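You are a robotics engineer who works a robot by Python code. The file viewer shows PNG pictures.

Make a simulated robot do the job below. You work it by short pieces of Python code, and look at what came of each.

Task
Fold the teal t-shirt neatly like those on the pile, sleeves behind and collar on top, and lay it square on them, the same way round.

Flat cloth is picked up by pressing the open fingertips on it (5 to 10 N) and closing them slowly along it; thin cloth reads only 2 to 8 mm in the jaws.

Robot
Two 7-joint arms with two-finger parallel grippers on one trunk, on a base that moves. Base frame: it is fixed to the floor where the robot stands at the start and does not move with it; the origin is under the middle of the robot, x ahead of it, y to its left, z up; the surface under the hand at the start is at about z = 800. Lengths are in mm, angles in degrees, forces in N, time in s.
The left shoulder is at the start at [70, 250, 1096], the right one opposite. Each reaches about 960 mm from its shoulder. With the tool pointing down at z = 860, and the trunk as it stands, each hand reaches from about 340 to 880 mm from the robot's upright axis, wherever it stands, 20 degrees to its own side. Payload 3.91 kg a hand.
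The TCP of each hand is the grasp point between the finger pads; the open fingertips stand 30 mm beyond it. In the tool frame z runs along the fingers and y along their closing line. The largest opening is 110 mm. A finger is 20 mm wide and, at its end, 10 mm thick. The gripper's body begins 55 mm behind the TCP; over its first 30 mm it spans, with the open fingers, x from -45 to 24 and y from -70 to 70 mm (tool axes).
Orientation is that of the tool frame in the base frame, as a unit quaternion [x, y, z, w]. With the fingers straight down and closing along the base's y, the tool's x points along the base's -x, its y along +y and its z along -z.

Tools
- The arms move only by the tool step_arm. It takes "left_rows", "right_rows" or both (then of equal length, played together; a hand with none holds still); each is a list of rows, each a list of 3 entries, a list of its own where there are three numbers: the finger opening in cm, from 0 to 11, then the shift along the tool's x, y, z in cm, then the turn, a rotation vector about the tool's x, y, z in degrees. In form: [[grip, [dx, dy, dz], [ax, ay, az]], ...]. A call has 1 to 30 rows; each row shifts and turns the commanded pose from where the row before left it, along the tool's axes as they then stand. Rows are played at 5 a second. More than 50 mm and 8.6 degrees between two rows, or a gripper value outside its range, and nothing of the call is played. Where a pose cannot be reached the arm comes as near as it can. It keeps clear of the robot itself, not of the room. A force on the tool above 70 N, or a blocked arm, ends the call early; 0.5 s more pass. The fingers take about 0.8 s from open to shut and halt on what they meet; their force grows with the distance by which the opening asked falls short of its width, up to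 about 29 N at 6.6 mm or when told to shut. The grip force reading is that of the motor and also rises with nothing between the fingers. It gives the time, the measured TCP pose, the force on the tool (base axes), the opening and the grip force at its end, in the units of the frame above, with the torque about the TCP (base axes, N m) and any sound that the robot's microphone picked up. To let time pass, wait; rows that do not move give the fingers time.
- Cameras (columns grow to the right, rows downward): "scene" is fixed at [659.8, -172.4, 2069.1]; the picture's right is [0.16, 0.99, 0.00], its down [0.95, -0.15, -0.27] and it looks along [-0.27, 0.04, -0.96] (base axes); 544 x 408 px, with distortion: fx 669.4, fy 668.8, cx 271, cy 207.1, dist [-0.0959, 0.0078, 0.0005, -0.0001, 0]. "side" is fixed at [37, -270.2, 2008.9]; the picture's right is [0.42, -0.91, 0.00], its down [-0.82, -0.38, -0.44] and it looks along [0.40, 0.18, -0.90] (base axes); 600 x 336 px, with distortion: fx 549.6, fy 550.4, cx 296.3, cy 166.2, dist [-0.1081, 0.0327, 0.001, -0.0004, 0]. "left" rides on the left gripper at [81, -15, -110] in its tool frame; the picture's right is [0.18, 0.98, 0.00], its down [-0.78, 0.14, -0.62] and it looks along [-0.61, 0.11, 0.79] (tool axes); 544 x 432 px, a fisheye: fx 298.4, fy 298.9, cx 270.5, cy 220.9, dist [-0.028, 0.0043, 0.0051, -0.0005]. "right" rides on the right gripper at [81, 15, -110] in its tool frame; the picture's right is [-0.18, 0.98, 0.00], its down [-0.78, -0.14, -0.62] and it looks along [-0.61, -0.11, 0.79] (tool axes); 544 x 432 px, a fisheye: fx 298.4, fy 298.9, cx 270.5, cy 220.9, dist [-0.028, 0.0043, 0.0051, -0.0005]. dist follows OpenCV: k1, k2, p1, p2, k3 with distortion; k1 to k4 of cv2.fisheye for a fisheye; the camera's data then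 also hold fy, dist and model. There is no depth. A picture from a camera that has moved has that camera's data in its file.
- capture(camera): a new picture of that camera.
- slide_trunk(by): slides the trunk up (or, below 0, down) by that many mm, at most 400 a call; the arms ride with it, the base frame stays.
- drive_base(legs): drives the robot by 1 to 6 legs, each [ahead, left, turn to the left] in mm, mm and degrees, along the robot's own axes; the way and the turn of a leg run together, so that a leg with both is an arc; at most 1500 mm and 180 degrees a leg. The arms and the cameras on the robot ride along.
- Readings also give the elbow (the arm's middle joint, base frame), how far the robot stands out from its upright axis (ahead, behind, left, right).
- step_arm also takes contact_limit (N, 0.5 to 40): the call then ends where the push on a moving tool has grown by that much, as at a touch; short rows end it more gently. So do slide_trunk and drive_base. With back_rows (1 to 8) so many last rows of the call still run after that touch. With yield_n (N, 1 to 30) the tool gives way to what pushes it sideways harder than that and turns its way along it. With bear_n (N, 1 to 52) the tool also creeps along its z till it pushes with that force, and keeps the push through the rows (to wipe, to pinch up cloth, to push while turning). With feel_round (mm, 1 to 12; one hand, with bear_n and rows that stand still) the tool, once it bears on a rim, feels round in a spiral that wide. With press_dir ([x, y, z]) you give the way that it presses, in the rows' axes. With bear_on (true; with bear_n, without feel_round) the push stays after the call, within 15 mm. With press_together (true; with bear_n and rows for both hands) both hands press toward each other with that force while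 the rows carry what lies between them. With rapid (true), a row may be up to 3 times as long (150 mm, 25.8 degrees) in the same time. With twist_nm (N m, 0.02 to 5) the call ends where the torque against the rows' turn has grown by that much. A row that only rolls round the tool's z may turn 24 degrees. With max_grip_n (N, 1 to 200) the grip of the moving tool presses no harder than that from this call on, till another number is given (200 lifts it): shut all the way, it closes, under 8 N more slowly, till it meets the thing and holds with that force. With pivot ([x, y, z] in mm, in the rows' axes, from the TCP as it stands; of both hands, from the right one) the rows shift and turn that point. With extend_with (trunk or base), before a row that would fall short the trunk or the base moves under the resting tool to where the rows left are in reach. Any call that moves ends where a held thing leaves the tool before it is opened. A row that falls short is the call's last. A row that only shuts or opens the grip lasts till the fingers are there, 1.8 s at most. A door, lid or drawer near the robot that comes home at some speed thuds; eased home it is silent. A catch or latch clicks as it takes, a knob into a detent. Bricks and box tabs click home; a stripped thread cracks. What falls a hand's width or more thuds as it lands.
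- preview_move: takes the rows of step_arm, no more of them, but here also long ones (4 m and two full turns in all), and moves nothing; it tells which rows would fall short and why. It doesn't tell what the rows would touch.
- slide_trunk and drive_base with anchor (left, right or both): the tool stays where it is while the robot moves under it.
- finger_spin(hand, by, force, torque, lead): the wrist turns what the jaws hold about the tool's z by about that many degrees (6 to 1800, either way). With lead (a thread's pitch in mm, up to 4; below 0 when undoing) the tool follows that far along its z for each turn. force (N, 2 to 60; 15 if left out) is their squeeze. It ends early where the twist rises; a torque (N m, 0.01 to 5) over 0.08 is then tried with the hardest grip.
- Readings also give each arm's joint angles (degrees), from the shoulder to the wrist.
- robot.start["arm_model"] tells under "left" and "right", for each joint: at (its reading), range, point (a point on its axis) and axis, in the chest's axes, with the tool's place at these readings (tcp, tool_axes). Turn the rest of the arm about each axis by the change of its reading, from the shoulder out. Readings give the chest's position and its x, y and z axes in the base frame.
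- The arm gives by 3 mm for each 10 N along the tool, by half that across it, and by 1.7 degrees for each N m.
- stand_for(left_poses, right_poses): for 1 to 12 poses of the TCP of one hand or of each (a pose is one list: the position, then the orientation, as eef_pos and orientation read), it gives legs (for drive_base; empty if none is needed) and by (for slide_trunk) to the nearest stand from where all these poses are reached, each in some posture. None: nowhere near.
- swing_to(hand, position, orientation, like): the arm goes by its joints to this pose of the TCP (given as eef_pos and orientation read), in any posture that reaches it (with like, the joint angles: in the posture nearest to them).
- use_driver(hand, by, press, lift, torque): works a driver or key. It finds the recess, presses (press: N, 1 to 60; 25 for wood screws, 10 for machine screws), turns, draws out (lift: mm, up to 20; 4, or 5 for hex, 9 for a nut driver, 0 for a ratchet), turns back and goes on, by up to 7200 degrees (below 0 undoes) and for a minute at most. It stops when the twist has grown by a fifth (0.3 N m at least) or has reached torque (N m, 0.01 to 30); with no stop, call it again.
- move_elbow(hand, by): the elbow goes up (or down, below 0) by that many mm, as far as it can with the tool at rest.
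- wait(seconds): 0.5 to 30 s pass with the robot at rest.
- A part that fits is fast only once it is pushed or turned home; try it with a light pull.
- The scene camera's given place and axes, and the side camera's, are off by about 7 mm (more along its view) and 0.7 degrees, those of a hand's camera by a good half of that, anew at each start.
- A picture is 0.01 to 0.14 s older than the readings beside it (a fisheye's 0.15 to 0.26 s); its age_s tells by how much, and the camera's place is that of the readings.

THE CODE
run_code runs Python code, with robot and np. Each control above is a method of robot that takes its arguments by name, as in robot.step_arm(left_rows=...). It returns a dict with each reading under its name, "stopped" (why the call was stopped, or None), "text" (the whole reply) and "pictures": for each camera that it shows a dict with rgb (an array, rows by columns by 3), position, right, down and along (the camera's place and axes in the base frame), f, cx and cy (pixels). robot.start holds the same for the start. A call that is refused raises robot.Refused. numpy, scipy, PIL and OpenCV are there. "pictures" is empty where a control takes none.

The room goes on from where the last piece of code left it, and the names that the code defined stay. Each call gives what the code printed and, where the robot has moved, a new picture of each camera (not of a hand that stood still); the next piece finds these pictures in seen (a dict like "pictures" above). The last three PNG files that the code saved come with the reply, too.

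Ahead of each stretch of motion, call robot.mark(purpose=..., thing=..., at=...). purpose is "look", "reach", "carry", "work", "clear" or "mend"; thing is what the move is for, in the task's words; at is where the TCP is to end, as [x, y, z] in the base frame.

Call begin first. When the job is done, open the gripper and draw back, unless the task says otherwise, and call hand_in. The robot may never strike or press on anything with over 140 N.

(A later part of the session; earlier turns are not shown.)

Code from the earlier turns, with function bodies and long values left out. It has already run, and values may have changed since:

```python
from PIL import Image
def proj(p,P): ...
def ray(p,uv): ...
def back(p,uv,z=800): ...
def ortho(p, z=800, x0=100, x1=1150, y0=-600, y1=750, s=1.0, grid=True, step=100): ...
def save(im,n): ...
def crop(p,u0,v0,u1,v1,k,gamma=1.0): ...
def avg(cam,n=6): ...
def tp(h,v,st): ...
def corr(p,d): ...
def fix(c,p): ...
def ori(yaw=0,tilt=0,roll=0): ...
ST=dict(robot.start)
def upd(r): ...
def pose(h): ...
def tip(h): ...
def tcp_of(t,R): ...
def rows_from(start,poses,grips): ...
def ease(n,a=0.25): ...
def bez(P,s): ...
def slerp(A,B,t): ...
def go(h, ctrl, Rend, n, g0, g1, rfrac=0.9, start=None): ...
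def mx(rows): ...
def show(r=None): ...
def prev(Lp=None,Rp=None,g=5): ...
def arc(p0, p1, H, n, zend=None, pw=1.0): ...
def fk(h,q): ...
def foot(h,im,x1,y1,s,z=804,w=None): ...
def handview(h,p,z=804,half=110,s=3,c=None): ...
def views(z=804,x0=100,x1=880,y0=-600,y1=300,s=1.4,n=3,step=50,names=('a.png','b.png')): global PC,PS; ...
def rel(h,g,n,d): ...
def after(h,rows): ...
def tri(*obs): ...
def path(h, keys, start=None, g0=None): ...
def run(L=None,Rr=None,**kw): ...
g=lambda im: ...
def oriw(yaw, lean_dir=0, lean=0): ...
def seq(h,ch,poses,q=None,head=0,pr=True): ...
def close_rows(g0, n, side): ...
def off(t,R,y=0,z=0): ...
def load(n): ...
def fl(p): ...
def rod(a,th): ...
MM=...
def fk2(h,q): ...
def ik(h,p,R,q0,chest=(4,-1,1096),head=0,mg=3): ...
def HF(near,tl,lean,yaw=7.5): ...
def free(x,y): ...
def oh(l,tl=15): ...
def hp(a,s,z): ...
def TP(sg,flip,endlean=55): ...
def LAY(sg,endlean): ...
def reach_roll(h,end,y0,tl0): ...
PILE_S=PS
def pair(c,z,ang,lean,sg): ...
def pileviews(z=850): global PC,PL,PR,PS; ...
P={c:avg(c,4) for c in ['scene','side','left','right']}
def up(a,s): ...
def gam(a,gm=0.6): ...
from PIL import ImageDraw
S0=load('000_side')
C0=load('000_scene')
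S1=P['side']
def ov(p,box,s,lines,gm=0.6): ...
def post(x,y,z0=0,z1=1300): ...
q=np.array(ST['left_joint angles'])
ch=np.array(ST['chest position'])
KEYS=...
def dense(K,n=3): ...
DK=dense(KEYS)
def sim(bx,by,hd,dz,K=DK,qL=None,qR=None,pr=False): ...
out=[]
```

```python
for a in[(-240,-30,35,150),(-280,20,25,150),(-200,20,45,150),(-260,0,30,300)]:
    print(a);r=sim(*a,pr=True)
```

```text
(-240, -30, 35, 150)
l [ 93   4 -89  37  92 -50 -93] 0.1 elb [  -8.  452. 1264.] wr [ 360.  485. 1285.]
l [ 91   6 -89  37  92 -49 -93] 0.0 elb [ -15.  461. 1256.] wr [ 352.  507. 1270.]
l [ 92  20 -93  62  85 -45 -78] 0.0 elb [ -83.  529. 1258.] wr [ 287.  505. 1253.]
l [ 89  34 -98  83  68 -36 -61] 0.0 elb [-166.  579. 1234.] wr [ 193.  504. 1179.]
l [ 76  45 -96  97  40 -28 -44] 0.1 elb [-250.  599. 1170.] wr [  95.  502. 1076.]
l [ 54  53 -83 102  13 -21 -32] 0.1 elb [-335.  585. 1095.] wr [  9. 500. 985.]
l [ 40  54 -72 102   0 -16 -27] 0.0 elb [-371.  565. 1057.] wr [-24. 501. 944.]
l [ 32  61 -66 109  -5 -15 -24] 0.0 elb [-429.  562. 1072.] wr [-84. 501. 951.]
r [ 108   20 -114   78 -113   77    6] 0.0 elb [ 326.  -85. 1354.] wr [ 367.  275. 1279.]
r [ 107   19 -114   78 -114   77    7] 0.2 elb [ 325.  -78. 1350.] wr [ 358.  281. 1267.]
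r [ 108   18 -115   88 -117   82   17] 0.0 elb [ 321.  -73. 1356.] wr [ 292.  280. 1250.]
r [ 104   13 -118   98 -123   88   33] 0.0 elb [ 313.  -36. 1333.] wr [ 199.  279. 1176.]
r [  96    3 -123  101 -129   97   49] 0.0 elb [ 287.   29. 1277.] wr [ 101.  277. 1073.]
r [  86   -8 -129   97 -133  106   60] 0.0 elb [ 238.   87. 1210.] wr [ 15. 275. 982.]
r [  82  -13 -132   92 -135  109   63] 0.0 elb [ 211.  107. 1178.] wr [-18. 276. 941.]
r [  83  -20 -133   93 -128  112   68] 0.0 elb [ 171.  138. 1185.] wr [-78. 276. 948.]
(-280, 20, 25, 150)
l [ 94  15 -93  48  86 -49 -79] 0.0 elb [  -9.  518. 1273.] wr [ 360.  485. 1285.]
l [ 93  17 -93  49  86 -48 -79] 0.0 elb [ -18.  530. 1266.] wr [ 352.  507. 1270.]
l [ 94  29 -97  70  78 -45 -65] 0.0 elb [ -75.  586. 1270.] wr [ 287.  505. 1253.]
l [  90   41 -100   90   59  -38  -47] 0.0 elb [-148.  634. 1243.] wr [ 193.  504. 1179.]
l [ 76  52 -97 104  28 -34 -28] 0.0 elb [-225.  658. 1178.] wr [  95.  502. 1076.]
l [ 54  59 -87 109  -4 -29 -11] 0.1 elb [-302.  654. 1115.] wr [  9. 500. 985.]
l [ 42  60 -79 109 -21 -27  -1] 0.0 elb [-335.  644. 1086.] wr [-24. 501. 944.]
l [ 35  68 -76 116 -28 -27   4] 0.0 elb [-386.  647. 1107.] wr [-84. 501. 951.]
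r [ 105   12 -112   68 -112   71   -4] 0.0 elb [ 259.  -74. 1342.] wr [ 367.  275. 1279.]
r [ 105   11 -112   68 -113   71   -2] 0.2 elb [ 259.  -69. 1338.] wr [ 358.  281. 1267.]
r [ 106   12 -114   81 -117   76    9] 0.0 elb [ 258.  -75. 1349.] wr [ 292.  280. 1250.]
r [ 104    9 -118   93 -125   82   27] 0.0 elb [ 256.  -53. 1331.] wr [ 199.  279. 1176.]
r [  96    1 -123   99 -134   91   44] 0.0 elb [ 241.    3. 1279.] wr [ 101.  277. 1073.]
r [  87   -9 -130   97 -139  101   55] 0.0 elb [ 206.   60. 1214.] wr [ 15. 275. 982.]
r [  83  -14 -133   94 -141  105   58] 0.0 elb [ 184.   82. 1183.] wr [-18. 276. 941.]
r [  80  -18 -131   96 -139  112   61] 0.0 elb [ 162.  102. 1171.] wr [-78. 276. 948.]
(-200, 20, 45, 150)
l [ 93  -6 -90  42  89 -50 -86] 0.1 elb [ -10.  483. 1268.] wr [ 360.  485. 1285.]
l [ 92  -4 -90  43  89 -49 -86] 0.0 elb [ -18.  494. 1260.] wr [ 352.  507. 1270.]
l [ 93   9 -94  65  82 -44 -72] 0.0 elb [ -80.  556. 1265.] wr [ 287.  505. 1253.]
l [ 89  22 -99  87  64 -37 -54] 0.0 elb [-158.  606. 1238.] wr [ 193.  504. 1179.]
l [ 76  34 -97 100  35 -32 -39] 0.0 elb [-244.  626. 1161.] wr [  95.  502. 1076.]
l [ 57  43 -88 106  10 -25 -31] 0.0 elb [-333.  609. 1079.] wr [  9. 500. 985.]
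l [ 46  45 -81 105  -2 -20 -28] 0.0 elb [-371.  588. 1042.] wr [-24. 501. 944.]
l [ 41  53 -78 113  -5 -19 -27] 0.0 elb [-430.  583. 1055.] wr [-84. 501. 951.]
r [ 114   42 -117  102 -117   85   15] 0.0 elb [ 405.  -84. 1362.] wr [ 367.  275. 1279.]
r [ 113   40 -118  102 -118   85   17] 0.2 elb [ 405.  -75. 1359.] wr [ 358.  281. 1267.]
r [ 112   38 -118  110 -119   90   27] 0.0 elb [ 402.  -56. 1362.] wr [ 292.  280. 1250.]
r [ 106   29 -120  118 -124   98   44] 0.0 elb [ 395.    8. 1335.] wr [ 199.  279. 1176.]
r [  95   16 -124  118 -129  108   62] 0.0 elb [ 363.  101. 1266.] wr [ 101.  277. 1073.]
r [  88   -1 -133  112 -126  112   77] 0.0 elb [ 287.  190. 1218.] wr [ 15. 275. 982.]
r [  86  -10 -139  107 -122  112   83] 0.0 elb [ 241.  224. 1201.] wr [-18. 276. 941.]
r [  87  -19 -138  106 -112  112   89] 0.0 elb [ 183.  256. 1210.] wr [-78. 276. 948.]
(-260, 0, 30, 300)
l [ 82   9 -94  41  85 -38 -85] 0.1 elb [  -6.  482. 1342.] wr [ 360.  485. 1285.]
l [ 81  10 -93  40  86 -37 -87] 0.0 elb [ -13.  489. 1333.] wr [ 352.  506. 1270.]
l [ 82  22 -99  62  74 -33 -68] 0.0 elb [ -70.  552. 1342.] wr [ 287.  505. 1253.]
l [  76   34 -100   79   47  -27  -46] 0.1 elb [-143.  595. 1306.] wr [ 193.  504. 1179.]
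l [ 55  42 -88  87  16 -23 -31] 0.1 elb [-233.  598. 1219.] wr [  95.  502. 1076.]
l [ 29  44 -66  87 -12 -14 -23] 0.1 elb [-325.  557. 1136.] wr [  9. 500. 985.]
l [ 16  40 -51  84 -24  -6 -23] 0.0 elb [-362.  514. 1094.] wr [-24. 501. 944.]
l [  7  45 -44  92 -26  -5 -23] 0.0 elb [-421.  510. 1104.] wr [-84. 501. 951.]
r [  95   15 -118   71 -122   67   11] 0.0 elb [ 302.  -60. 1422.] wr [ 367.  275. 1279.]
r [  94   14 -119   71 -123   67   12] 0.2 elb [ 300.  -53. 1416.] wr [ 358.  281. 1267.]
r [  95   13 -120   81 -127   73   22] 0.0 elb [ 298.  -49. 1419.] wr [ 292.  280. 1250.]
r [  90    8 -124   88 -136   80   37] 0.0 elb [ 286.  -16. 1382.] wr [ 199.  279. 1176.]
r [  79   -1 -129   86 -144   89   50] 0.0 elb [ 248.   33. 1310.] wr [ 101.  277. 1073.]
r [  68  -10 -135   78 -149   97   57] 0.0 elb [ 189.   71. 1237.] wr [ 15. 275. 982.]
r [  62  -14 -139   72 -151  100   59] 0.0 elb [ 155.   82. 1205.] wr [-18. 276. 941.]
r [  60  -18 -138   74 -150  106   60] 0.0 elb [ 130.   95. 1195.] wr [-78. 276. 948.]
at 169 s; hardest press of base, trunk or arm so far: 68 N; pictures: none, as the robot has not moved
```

```python
b=np.array(ST['robot x, y, heading']);tgt=np.array([-260,0,30.])
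th=np.radians(tgt[2]-b[2]);mid=np.radians((tgt[2]+b[2])/2)
d=np.array([[np.cos(mid),np.sin(mid)],[-np.sin(mid),np.cos(mid)]])@(tgt[:2]-b[:2])*(th/2)/np.sin(th/2)
print(d,np.degrees(th))
robot.mark(purpose='mend',thing='teal t-shirt (left forearm off the post, hands holding still)',at=[float(v) for v in ST['left_eef_pos']])
r=robot.drive_base(legs=[[float(d[0]),float(d[1]),float(np.degrees(th))]],anchor='both');show(r);print(r['text'][-700:])
print(tip('left'),tip('right'))
```

```text
[ -66.7 -294. ] 19.6
stopped: None t 176.1
left tip [ 515.9  489.5 1119.4] z [ 67.6   0.6 -73.7] F [0.3, 0.4, -0.2] w 7.0 gf 18.7 
   q [103.5, 5.5, -84.3, 34.1, 91.9, -62.2, -90.6] elb [4.0, 462.0, 1189.0]
right tip [ 519.6  280.4 1113.6] z [ 67.5   1.1 -73.8] F [0.3, -0.9, 1.3] w 7.3 gf 24.4 
   q [116.6, 16.0, -107.1, 68.6, -105.0, 82.7, -9.6] elb [277.1, -85.1, 1263.2]
base [-258.5, -2.1, 29.9] chest [-253.3, 2.7, 1093.6]
: [4.0, 462.0, 1189.0]
right_eef_pos: [499.4, 280.1, 1135.7]
right_orientation: [0.653, 0.665, 0.258, 0.254]
right_ft_force: [0.3, -0.9, 1.3]
right_ft_torque: [0.09, 0.24, 0.07]
right_gripper_width: 7.3
right_grasp_force: 24.4
right_joint angles: [116.6, 16.0, -107.1, 68.6, -105.0, 82.7, -9.6]
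right_elbow: [277.1, -85.1, 1263.2]
the left forearm leant on something, up to 57 N
trunk travel left (down, up): [-529.0, 411.0]
robot x, y, heading: [-258.5, -2.1, 29.9]
stands out: [930.0, 290.0, 340.0, 420.0]
chest position: [-253.3, 2.7, 1093.6]
chest axes: [[0.8655, 0.5008, -0.0055], [-0.5008, 0.8656, 0.0004], [0.0049, 0.0023, 1.0]]
hardest press of base, trunk or arm so far: 68 N
stops so far: 2
[ 515.9  489.5 1119.4] [ 519.6  280.4 1113.6]
at 176 s; hardest press of base, trunk or arm so far: 68 N; pictures: scene, right, left, side
```

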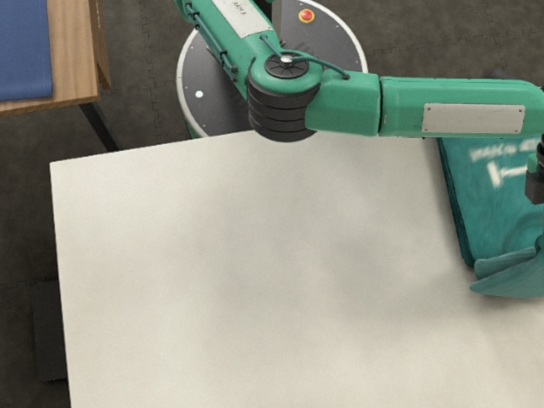

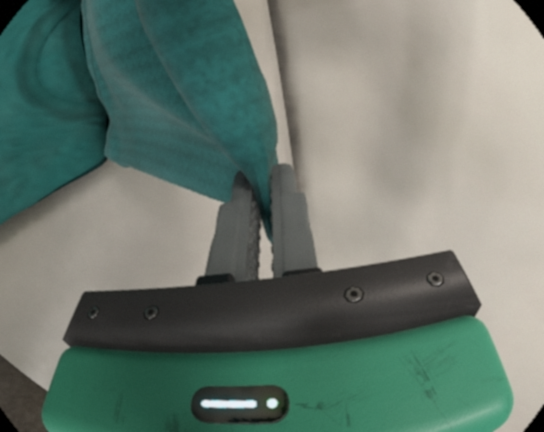

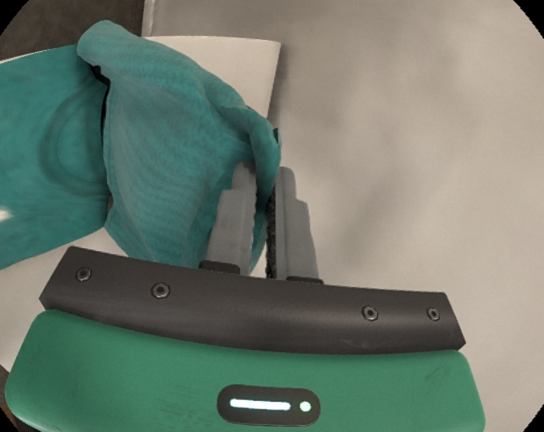

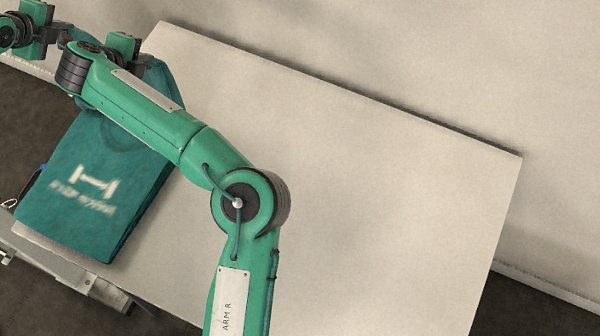

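```python
def sim2(dz,K=DK,pr=True):
    ch=np.array(ST['chest position']);hd=ST['robot x, y, heading'][2];res={}
    for h,sg in(('left',1),('right',-1)):
        q=np.array(ST[h+'_joint angles']);p,R=pose(h)
        for s in np.linspace(0,1,6):
            q,e,pts=ik(h,p,R,q,ch+[0,0,dz*s],hd)
        tr=[(q,e,pts)]+seq(h,ch+[0,0,dz],[pair(c,z,91.5,l,sg) for c,z,l in K],q,hd,False);res[h]=tr
        if pr:
            for t in tr[:1]+tr[1::3]:print(h[0],np.round(t[0]).astype(int),round(t[1],1),'elb',np.round(t[2][3]),'wr',np.round(t[2][5]))
    return res
for dz in(0,250,350):print(dz);sim2(dz)
r=prev([pair(c,z,91.5,l,1) for c,z,l in KEYS],[pair(c,z,91.5,l,-1) for c,z,l in KEYS],0)
```

```text
0
l [103   5 -84  32  92 -62 -92] 0.3 elb [  10.  459. 1187.] wr [ 367.  488. 1281.]
l [102   9 -85  38  91 -61 -88] 0.0 elb [  -7.  486. 1181.] wr [ 352.  507. 1270.]
l [102  23 -87  63  86 -58 -75] 0.0 elb [ -72.  556. 1175.] wr [ 287.  505. 1253.]
l [ 99  38 -91  89  75 -50 -61] 0.0 elb [-159.  616. 1145.] wr [ 193.  504. 1179.]
l [ 90  52 -94 108  54 -41 -45] 0.0 elb [-246.  647. 1095.] wr [  95.  502. 1076.]
l [ 76  63 -91 119  27 -33 -30] 0.1 elb [-325.  651. 1044.] wr [  9. 500. 985.]
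l [ 66  66 -87 121  12 -30 -21] 0.0 elb [-356.  646. 1020.] wr [-24. 501. 944.]
l [ 63  75 -86 128   8 -28 -19] 0.0 elb [-416.  639. 1039.] wr [-84. 501. 951.]
r [ 116   16 -107   68 -105   82  -10] 0.1 elb [ 279.  -81. 1260.] wr [ 371.  278. 1276.]
r [ 116   16 -107   70 -106   82   -8] 0.3 elb [ 279.  -81. 1260.] wr [ 358.  281. 1267.]
r [ 118   16 -108   82 -107   86    2] 0.0 elb [ 275.  -89. 1272.] wr [ 292.  280. 1250.]
r [ 117   14 -110   97 -112   90   20] 0.0 elb [ 274.  -73. 1265.] wr [ 199.  279. 1176.]
r [ 112    6 -115  107 -119   97   40] 0.0 elb [ 264.  -13. 1236.] wr [ 101.  277. 1073.]
r [ 105   -6 -120  110 -123  106   55] 0.0 elb [ 234.   60. 1189.] wr [ 15. 275. 982.]
r [ 102  -11 -123  108 -124  110   60] 0.0 elb [ 214.   92. 1163.] wr [-18. 276. 941.]
r [ 104  -19 -122  109 -116  112   66] 0.2 elb [ 172.  127. 1178.] wr [-78. 276. 948.]
250
l [ 85  10 -91  44  84 -43 -84] 0.1 elb [  -2.  493. 1311.] wr [ 367.  488. 1281.]
l [ 84  13 -92  47  83 -42 -82] 0.0 elb [ -17.  511. 1307.] wr [ 352.  507. 1270.]
l [ 85  25 -96  67  72 -38 -67] 0.0 elb [ -74.  567. 1310.] wr [ 287.  505. 1253.]
l [ 79  36 -98  85  51 -32 -48] 0.0 elb [-149.  609. 1276.] wr [ 193.  504. 1179.]
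l [ 60  46 -89  94  20 -27 -32] 0.1 elb [-235.  617. 1199.] wr [  95.  502. 1076.]
l [ 35  49 -71  96  -9 -19 -20] 0.1 elb [-323.  588. 1124.] wr [  9. 500. 985.]
l [ 21  47 -58  94 -23 -13 -16] 0.0 elb [-363.  555. 1083.] wr [-24. 501. 944.]
l [ 11  52 -50 101 -27 -12 -14] 0.0 elb [-422.  551. 1095.] wr [-84. 501. 951.]
r [  99   16 -116   74 -119   70    8] 0.0 elb [ 308.  -67. 1397.] wr [ 371.  278. 1276.]
r [  99   15 -117   75 -121   70   10] 0.2 elb [ 308.  -63. 1395.] wr [ 358.  281. 1267.]
r [  99   15 -118   85 -124   76   20] 0.0 elb [ 306.  -59. 1399.] wr [ 292.  280. 1250.]
r [  94    9 -122   93 -132   83   36] 0.0 elb [ 296.  -24. 1366.] wr [ 199.  279. 1176.]
r [  85    0 -127   93 -140   92   50] 0.0 elb [ 265.   32. 1297.] wr [ 101.  277. 1073.]
r [  74  -10 -133   87 -145  101   58] 0.0 elb [ 211.   77. 1225.] wr [ 15. 275. 982.]
r [  69  -14 -137   81 -147  104   60] 0.0 elb [ 181.   91. 1193.] wr [-18. 276. 941.]
r [  66  -18 -136   83 -146  110   62] 0.0 elb [ 155.  107. 1181.] wr [-78. 276. 948.]
350
l [ 77   6 -91  36  84 -36 -89] 0.0 elb [   5.  469. 1357.] wr [ 367.  488. 1281.]
l [ 77   9 -92  39  83 -34 -87] 0.0 elb [  -9.  487. 1353.] wr [ 352.  507. 1270.]
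l [ 77  22 -98  61  69 -30 -67] 0.0 elb [ -66.  550. 1359.] wr [ 287.  505. 1253.]
l [ 68  33 -96  76  42 -26 -46] 0.0 elb [-141.  587. 1315.] wr [ 193.  504. 1179.]
l [ 47  39 -81  82  12 -20 -34] 0.1 elb [-234.  579. 1228.] wr [  95.  502. 1076.]
l [ 22  38 -57  80 -14  -8 -30] 0.1 elb [-323.  523. 1147.] wr [  9. 500. 985.]
l [ 12  33 -43  76 -22   1 -33] 0.0 elb [-353.  476. 1112.] wr [-24. 501. 944.]
l [  3  38 -38  84 -22   2 -34] 0.0 elb [-412.  473. 1121.] wr [-84. 501. 951.]
r [  91   13 -120   69 -125   65   13] 0.1 elb [ 306.  -48. 1440.] wr [ 371.  278. 1276.]
r [  90   13 -120   70 -126   65   15] 0.2 elb [ 305.  -44. 1437.] wr [ 358.  281. 1268.]
r [  90   12 -122   79 -131   71   25] 0.0 elb [ 303.  -39. 1437.] wr [ 292.  280. 1250.]
r [  84    6 -125   85 -139   79   39] 0.0 elb [ 286.   -7. 1395.] wr [ 199.  279. 1176.]
r [  73   -3 -131   81 -147   88   51] 0.0 elb [ 240.   38. 1319.] wr [ 101.  277. 1073.]
r [  61  -12 -137   70 -152   94   57] 0.0 elb [ 172.   69. 1246.] wr [ 15. 275. 982.]
r [  55  -16 -140   62 -155   96   58] 0.0 elb [ 132.   77. 1215.] wr [-18. 276. 941.]
r [  53  -19 -140   64 -154  102   59] 0.0 elb [ 108.   87. 1207.] wr [-78. 276. 948.]
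every row is in reach
at 177 s; hardest press of base, trunk or arm so far: 68 N; pictures: scene, side
```

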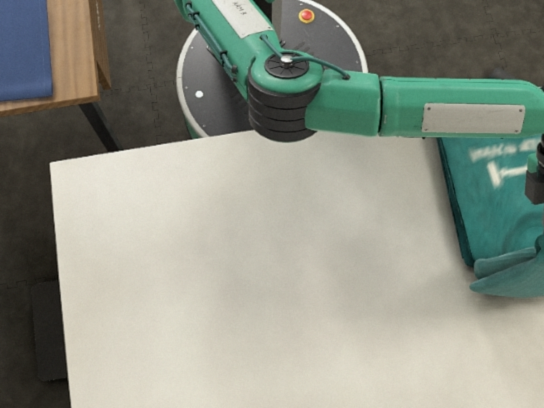

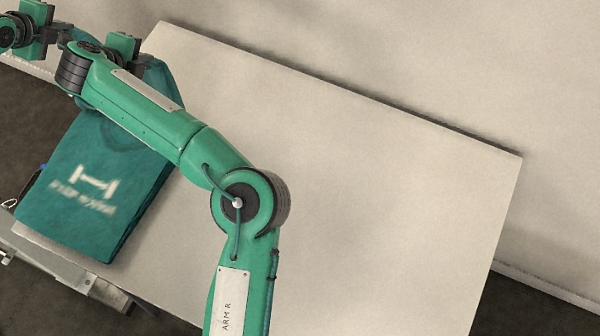

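```python
robot.mark(purpose='carry',thing='teal t-shirt',at=[float(v) for v in tcp_of(*pair((180,394),853,91.5,66,1))])
r=robot.slide_trunk(by=300,anchor='both');show(r);print(r['text'][-400:])
sim2(0)
```

```text
stopped: None t 182.4
left tip [ 515.8  489.6 1117.6] z [ 67.6   0.6 -73.7] F [0.3, 0.3, -0.2] w 7.0 gf 18.6 
   q [82.1, 9.6, -92.4, 43.1, 82.6, -39.2, -83.8] elb [-5.9, 489.8, 1338.0]
right tip [ 519.2  280.6 1113.2] z [ 67.6   1.4 -73.7] F [0.2, -0.8, 1.3] w 7.3 gf 25.4 
   q [95.6, 15.4, -117.9, 73.4, -122.8, 68.1, 11.5] elb [309.0, -62.8, 1422.0]
base [-258.5, -2.1, 29.9] chest [-252.0, 3.8, 1392.5]
6, 15.4, -117.9, 73.4, -122.8, 68.1, 11.5]
right_elbow: [309.0, -62.8, 1422.0]
trunk travel left (down, up): [-829.0, 111.0]
robot x, y, heading: [-258.5, -2.1, 29.9]
stands out: [930.0, 290.0, 370.0, 420.0]
chest position: [-252.0, 3.8, 1392.5]
chest axes: [[0.8656, 0.5008, -0.0055], [-0.5008, 0.8656, 0.0002], [0.0048, 0.0025, 1.0]]
hardest press of base, trunk or arm so far: 68 N
stops so far: 2
l [ 82   9 -92  42  83 -39 -85] 0.2 elb [   0.  488. 1335.] wr [ 367.  488. 1280.]
l [ 81  12 -93  44  82 -38 -83] 0.0 elb [ -13.  505. 1331.] wr [ 352.  507. 1270.]
l [ 82  24 -97  65  70 -34 -66] 0.0 elb [ -70.  562. 1336.] wr [ 287.  505. 1253.]
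l [ 74  35 -98  82  46 -29 -46] 0.0 elb [-144.  602. 1297.] wr [ 193.  504. 1179.]
l [ 54  43 -86  89  15 -24 -32] 0.1 elb [-234.  603. 1214.] wr [  95.  502. 1076.]
l [ 28  45 -65  89 -13 -14 -23] 0.1 elb [-325.  561. 1135.] wr [  9. 500. 985.]
l [ 15  41 -50  86 -25  -6 -22] 0.0 elb [-362.  518. 1094.] wr [-24. 501. 944.]
l [  5  45 -43  93 -28  -6 -22] 0.0 elb [-421.  512. 1103.] wr [-84. 501. 951.]
r [  95   15 -118   72 -123   68   11] 0.1 elb [ 310.  -59. 1419.] wr [ 370.  277. 1275.]
r [  95   14 -118   73 -124   68   13] 0.2 elb [ 309.  -54. 1416.] wr [ 358.  281. 1267.]
r [  95   13 -120   83 -128   74   23] 0.0 elb [ 307.  -49. 1418.] wr [ 292.  280. 1250.]
r [  89    8 -123   90 -136   82   38] 0.0 elb [ 294.  -15. 1380.] wr [ 199.  279. 1176.]
r [  79   -1 -129   88 -144   91   50] 0.0 elb [ 256.   36. 1307.] wr [ 101.  277. 1073.]
r [  68  -10 -135   79 -149   98   58] 0.0 elb [ 196.   74. 1234.] wr [ 15. 275. 982.]
r [  62  -14 -138   73 -151  101   59] 0.0 elb [ 162.   85. 1202.] wr [-18. 276. 941.]
r [  60  -18 -138   75 -150  107   61] 0.0 elb [ 137.   98. 1192.] wr [-78. 276. 948.]
at 183 s; hardest press of base, trunk or arm so far: 68 N; pictures: scene, side
```

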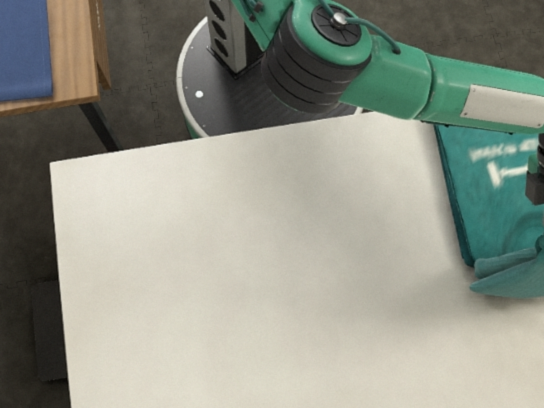

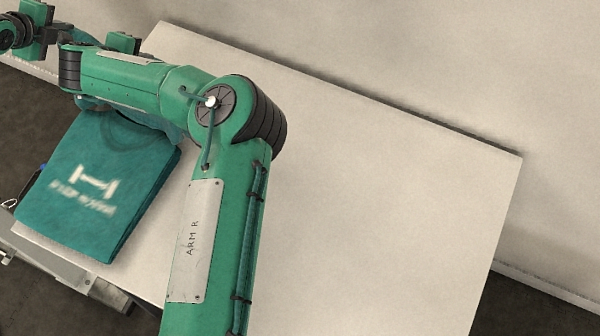

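```python
PS=fix('side',avg('side',3));PC=fix('scene',avg('scene',4));PL=avg('left',3);PR=avg('right',3)
save(np.hstack([g(ortho(p,835,350,650,200,590,2.0,step=50)) for p in(PC,PL,PR)]),'a.png')
save(np.hstack([up(gam(PL['rgb'],0.7),1.8),up(gam(PR['rgb'],0.7),1.8)]),'b.png')
save(crop(PC,440,200,544,320,8,0.7),'c.png')
```

```text
at 183 s; hardest press of base, trunk or arm so far: 68 N; pictures: b.png, c.png
```

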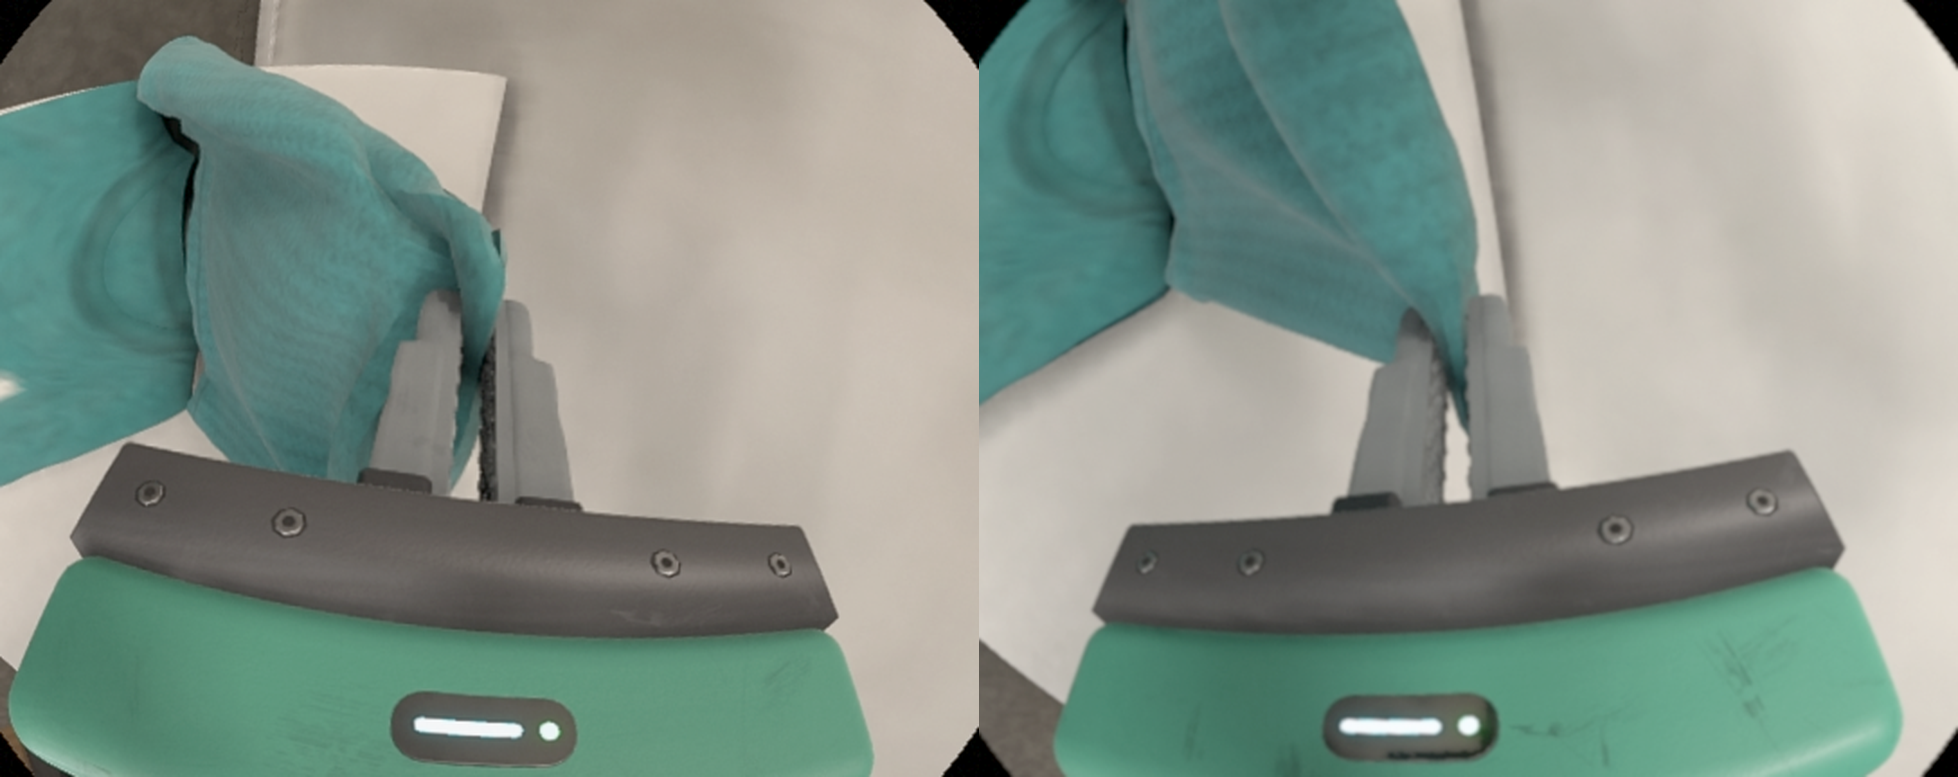

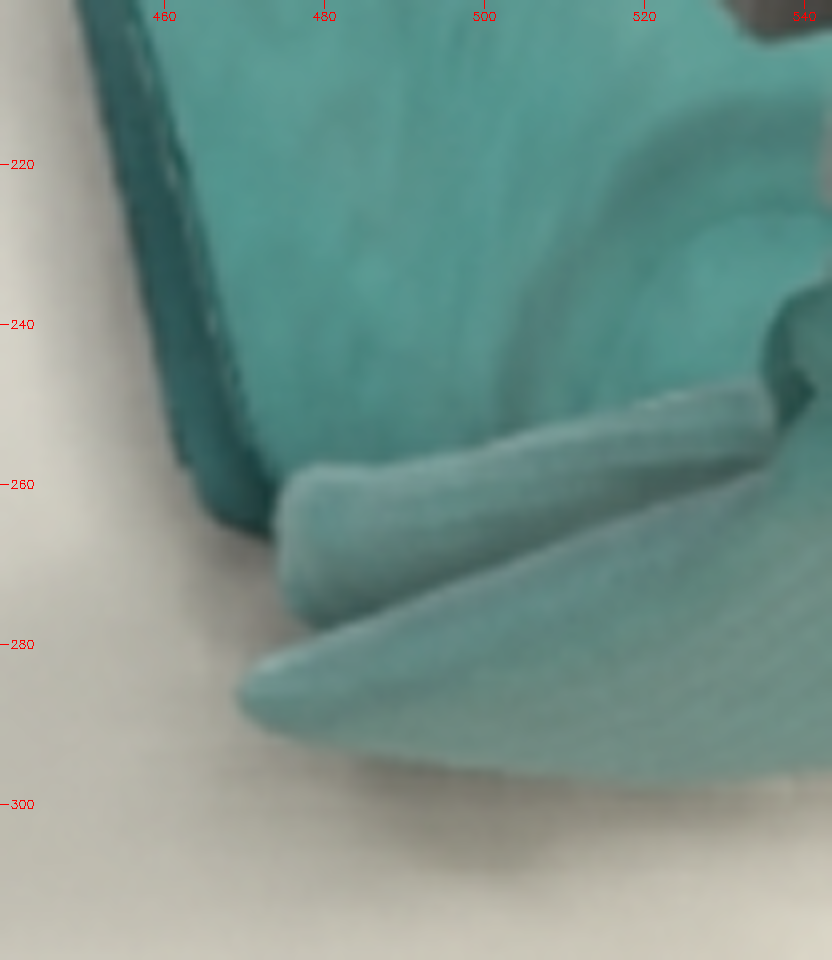

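```python
HS=111
K=[(3,(497,394),1109,43),(7,(445,397),1088,45),(12,(362,396),1025,49),(17,(278,395),941,55),(23,(208,394),877,62)]
L=path('left',[(n,*pair(c,z,91.5,l,1),0) for n,c,z,l in K],g0=0)
Rr=path('right',[(n,*pair(c,z,91.5,l,-1),0) for n,c,z,l in K],g0=0)
robot.mark(purpose='carry',thing='teal t-shirt',at=[float(v) for v in tcp_of(*pair((180,394),853,91.5,66,1))])
r=run(L,Rr);print(r['text'][-300:])
pileviews(850)
```

```text
L [26.   1.5]
R [26.   1.5]
stopped: None t 188.5
left tip [204.8 504.1 880.3] z [ 88.1   1.9 -47.3] F [0.1, 0.7, 0.5] w 7.0 gf 18.1 
   q [27.1, 43.5, -62.7, 88.3, -8.9, -14.0, -28.4] elb [-329.0, 552.1, 1129.9]
right tip [211.  283.  876.4] z [ 88.1   2.  -47.2] F [0.8, -1.5, 2.2] w 7.3 gf 24.1 
   q [67.5, -10.0, -134.5, 78.4, -149.7, 98.2, 56.7] elb [193.9, 70.0, 1233.0]
base [-258.5, -2.1, 29.9] chest [-255.4, 4.3, 1395.0]
n, up): [-829.0, 111.0]
robot x, y, heading: [-258.5, -2.1, 29.9]
stands out: [660.0, 290.0, 600.0, 320.0]
chest position: [-255.4, 4.3, 1395.0]
chest axes: [[0.8655, 0.5008, -0.0037], [-0.5008, 0.8655, -0.0014], [0.0025, 0.0031, 1.0]]
hardest press of base, trunk or arm so far: 68 N
stops so far: 2
at 189 s; hardest press of base, trunk or arm so far: 68 N; pictures: scene, right, left, side, a.png, b.png
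```

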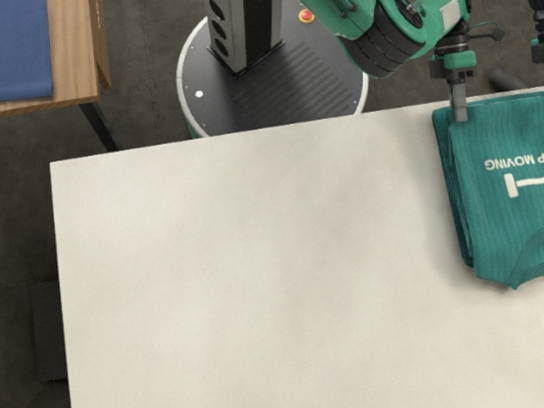

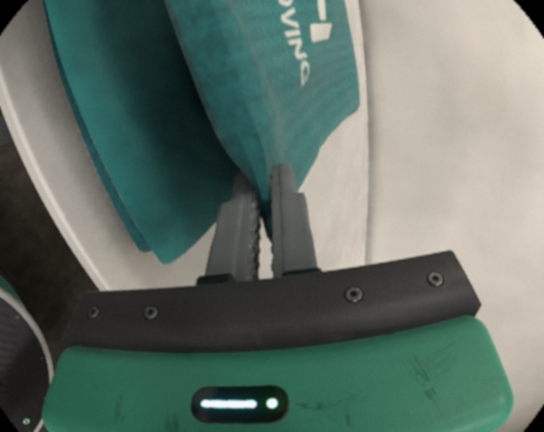

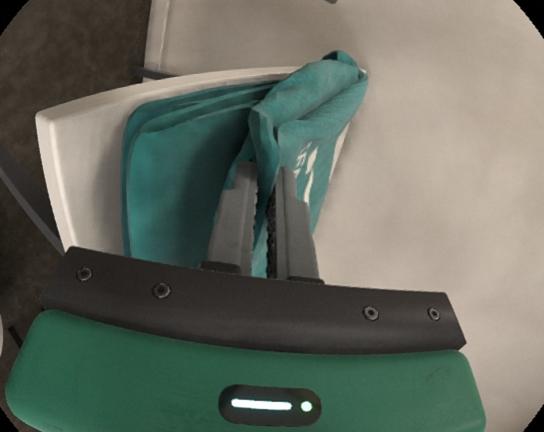

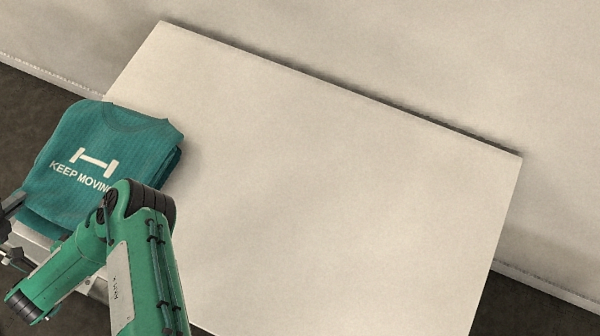

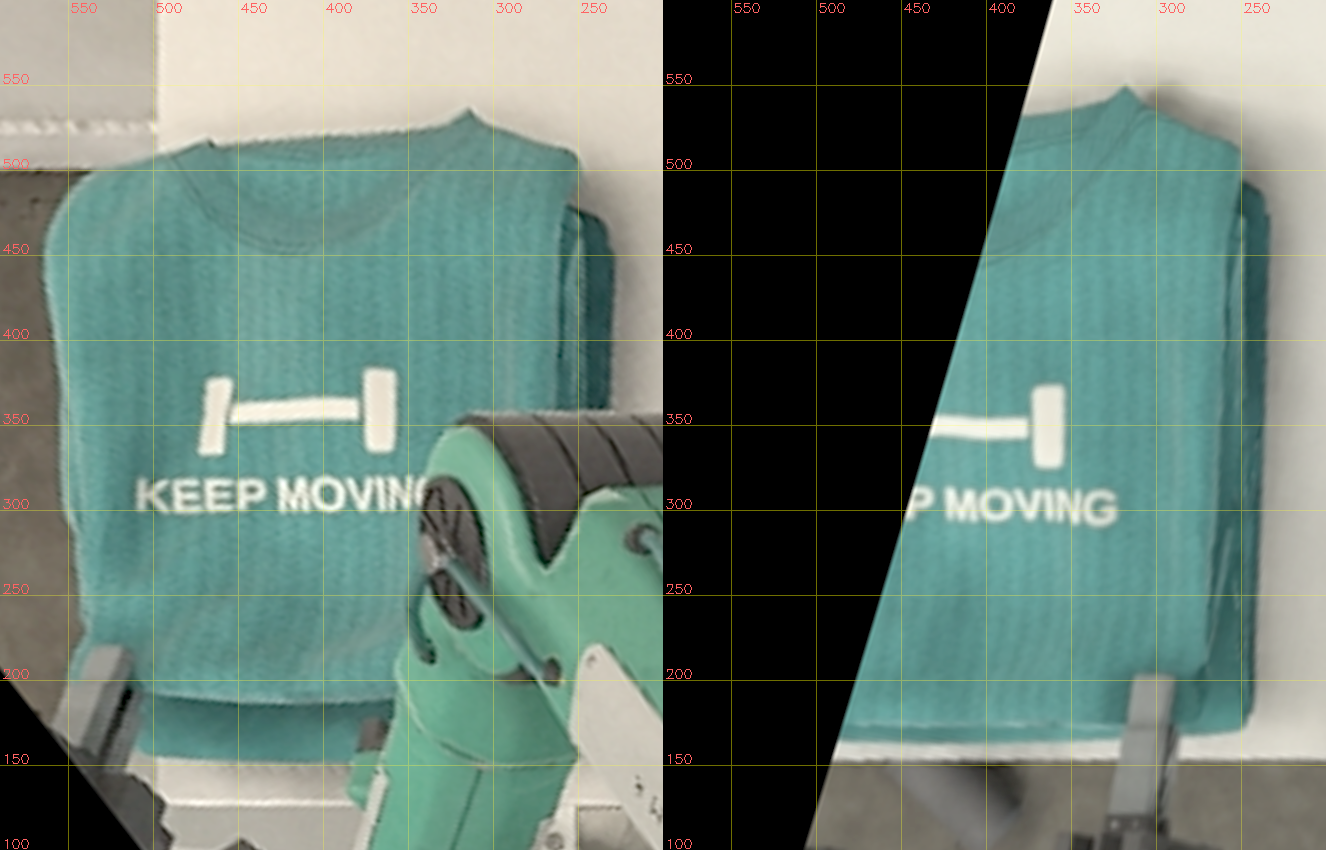

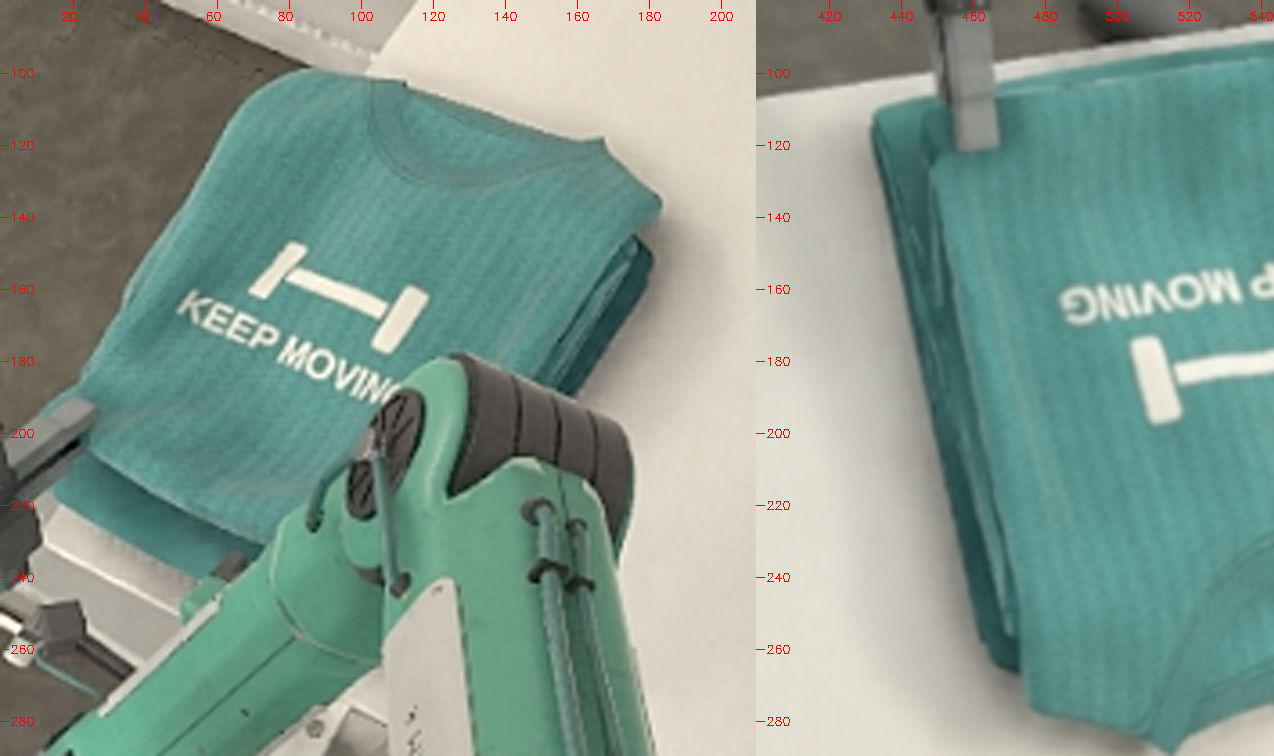

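```python
save(crop(PL,100,30,400,260,5,0.65),'a.png')
save(crop(PR,130,0,400,270,4,0.65),'b.png')
save(np.hstack([crop(PS,0,80,200,250,5,0.7),crop(fix('side',PILE_S) if False else PILE_S,0,80,200,250,5,0.7)]),'c.png')
```

```text
at 189 s; hardest press of base, trunk or arm so far: 68 N; pictures: a.png, b.png, c.png
```

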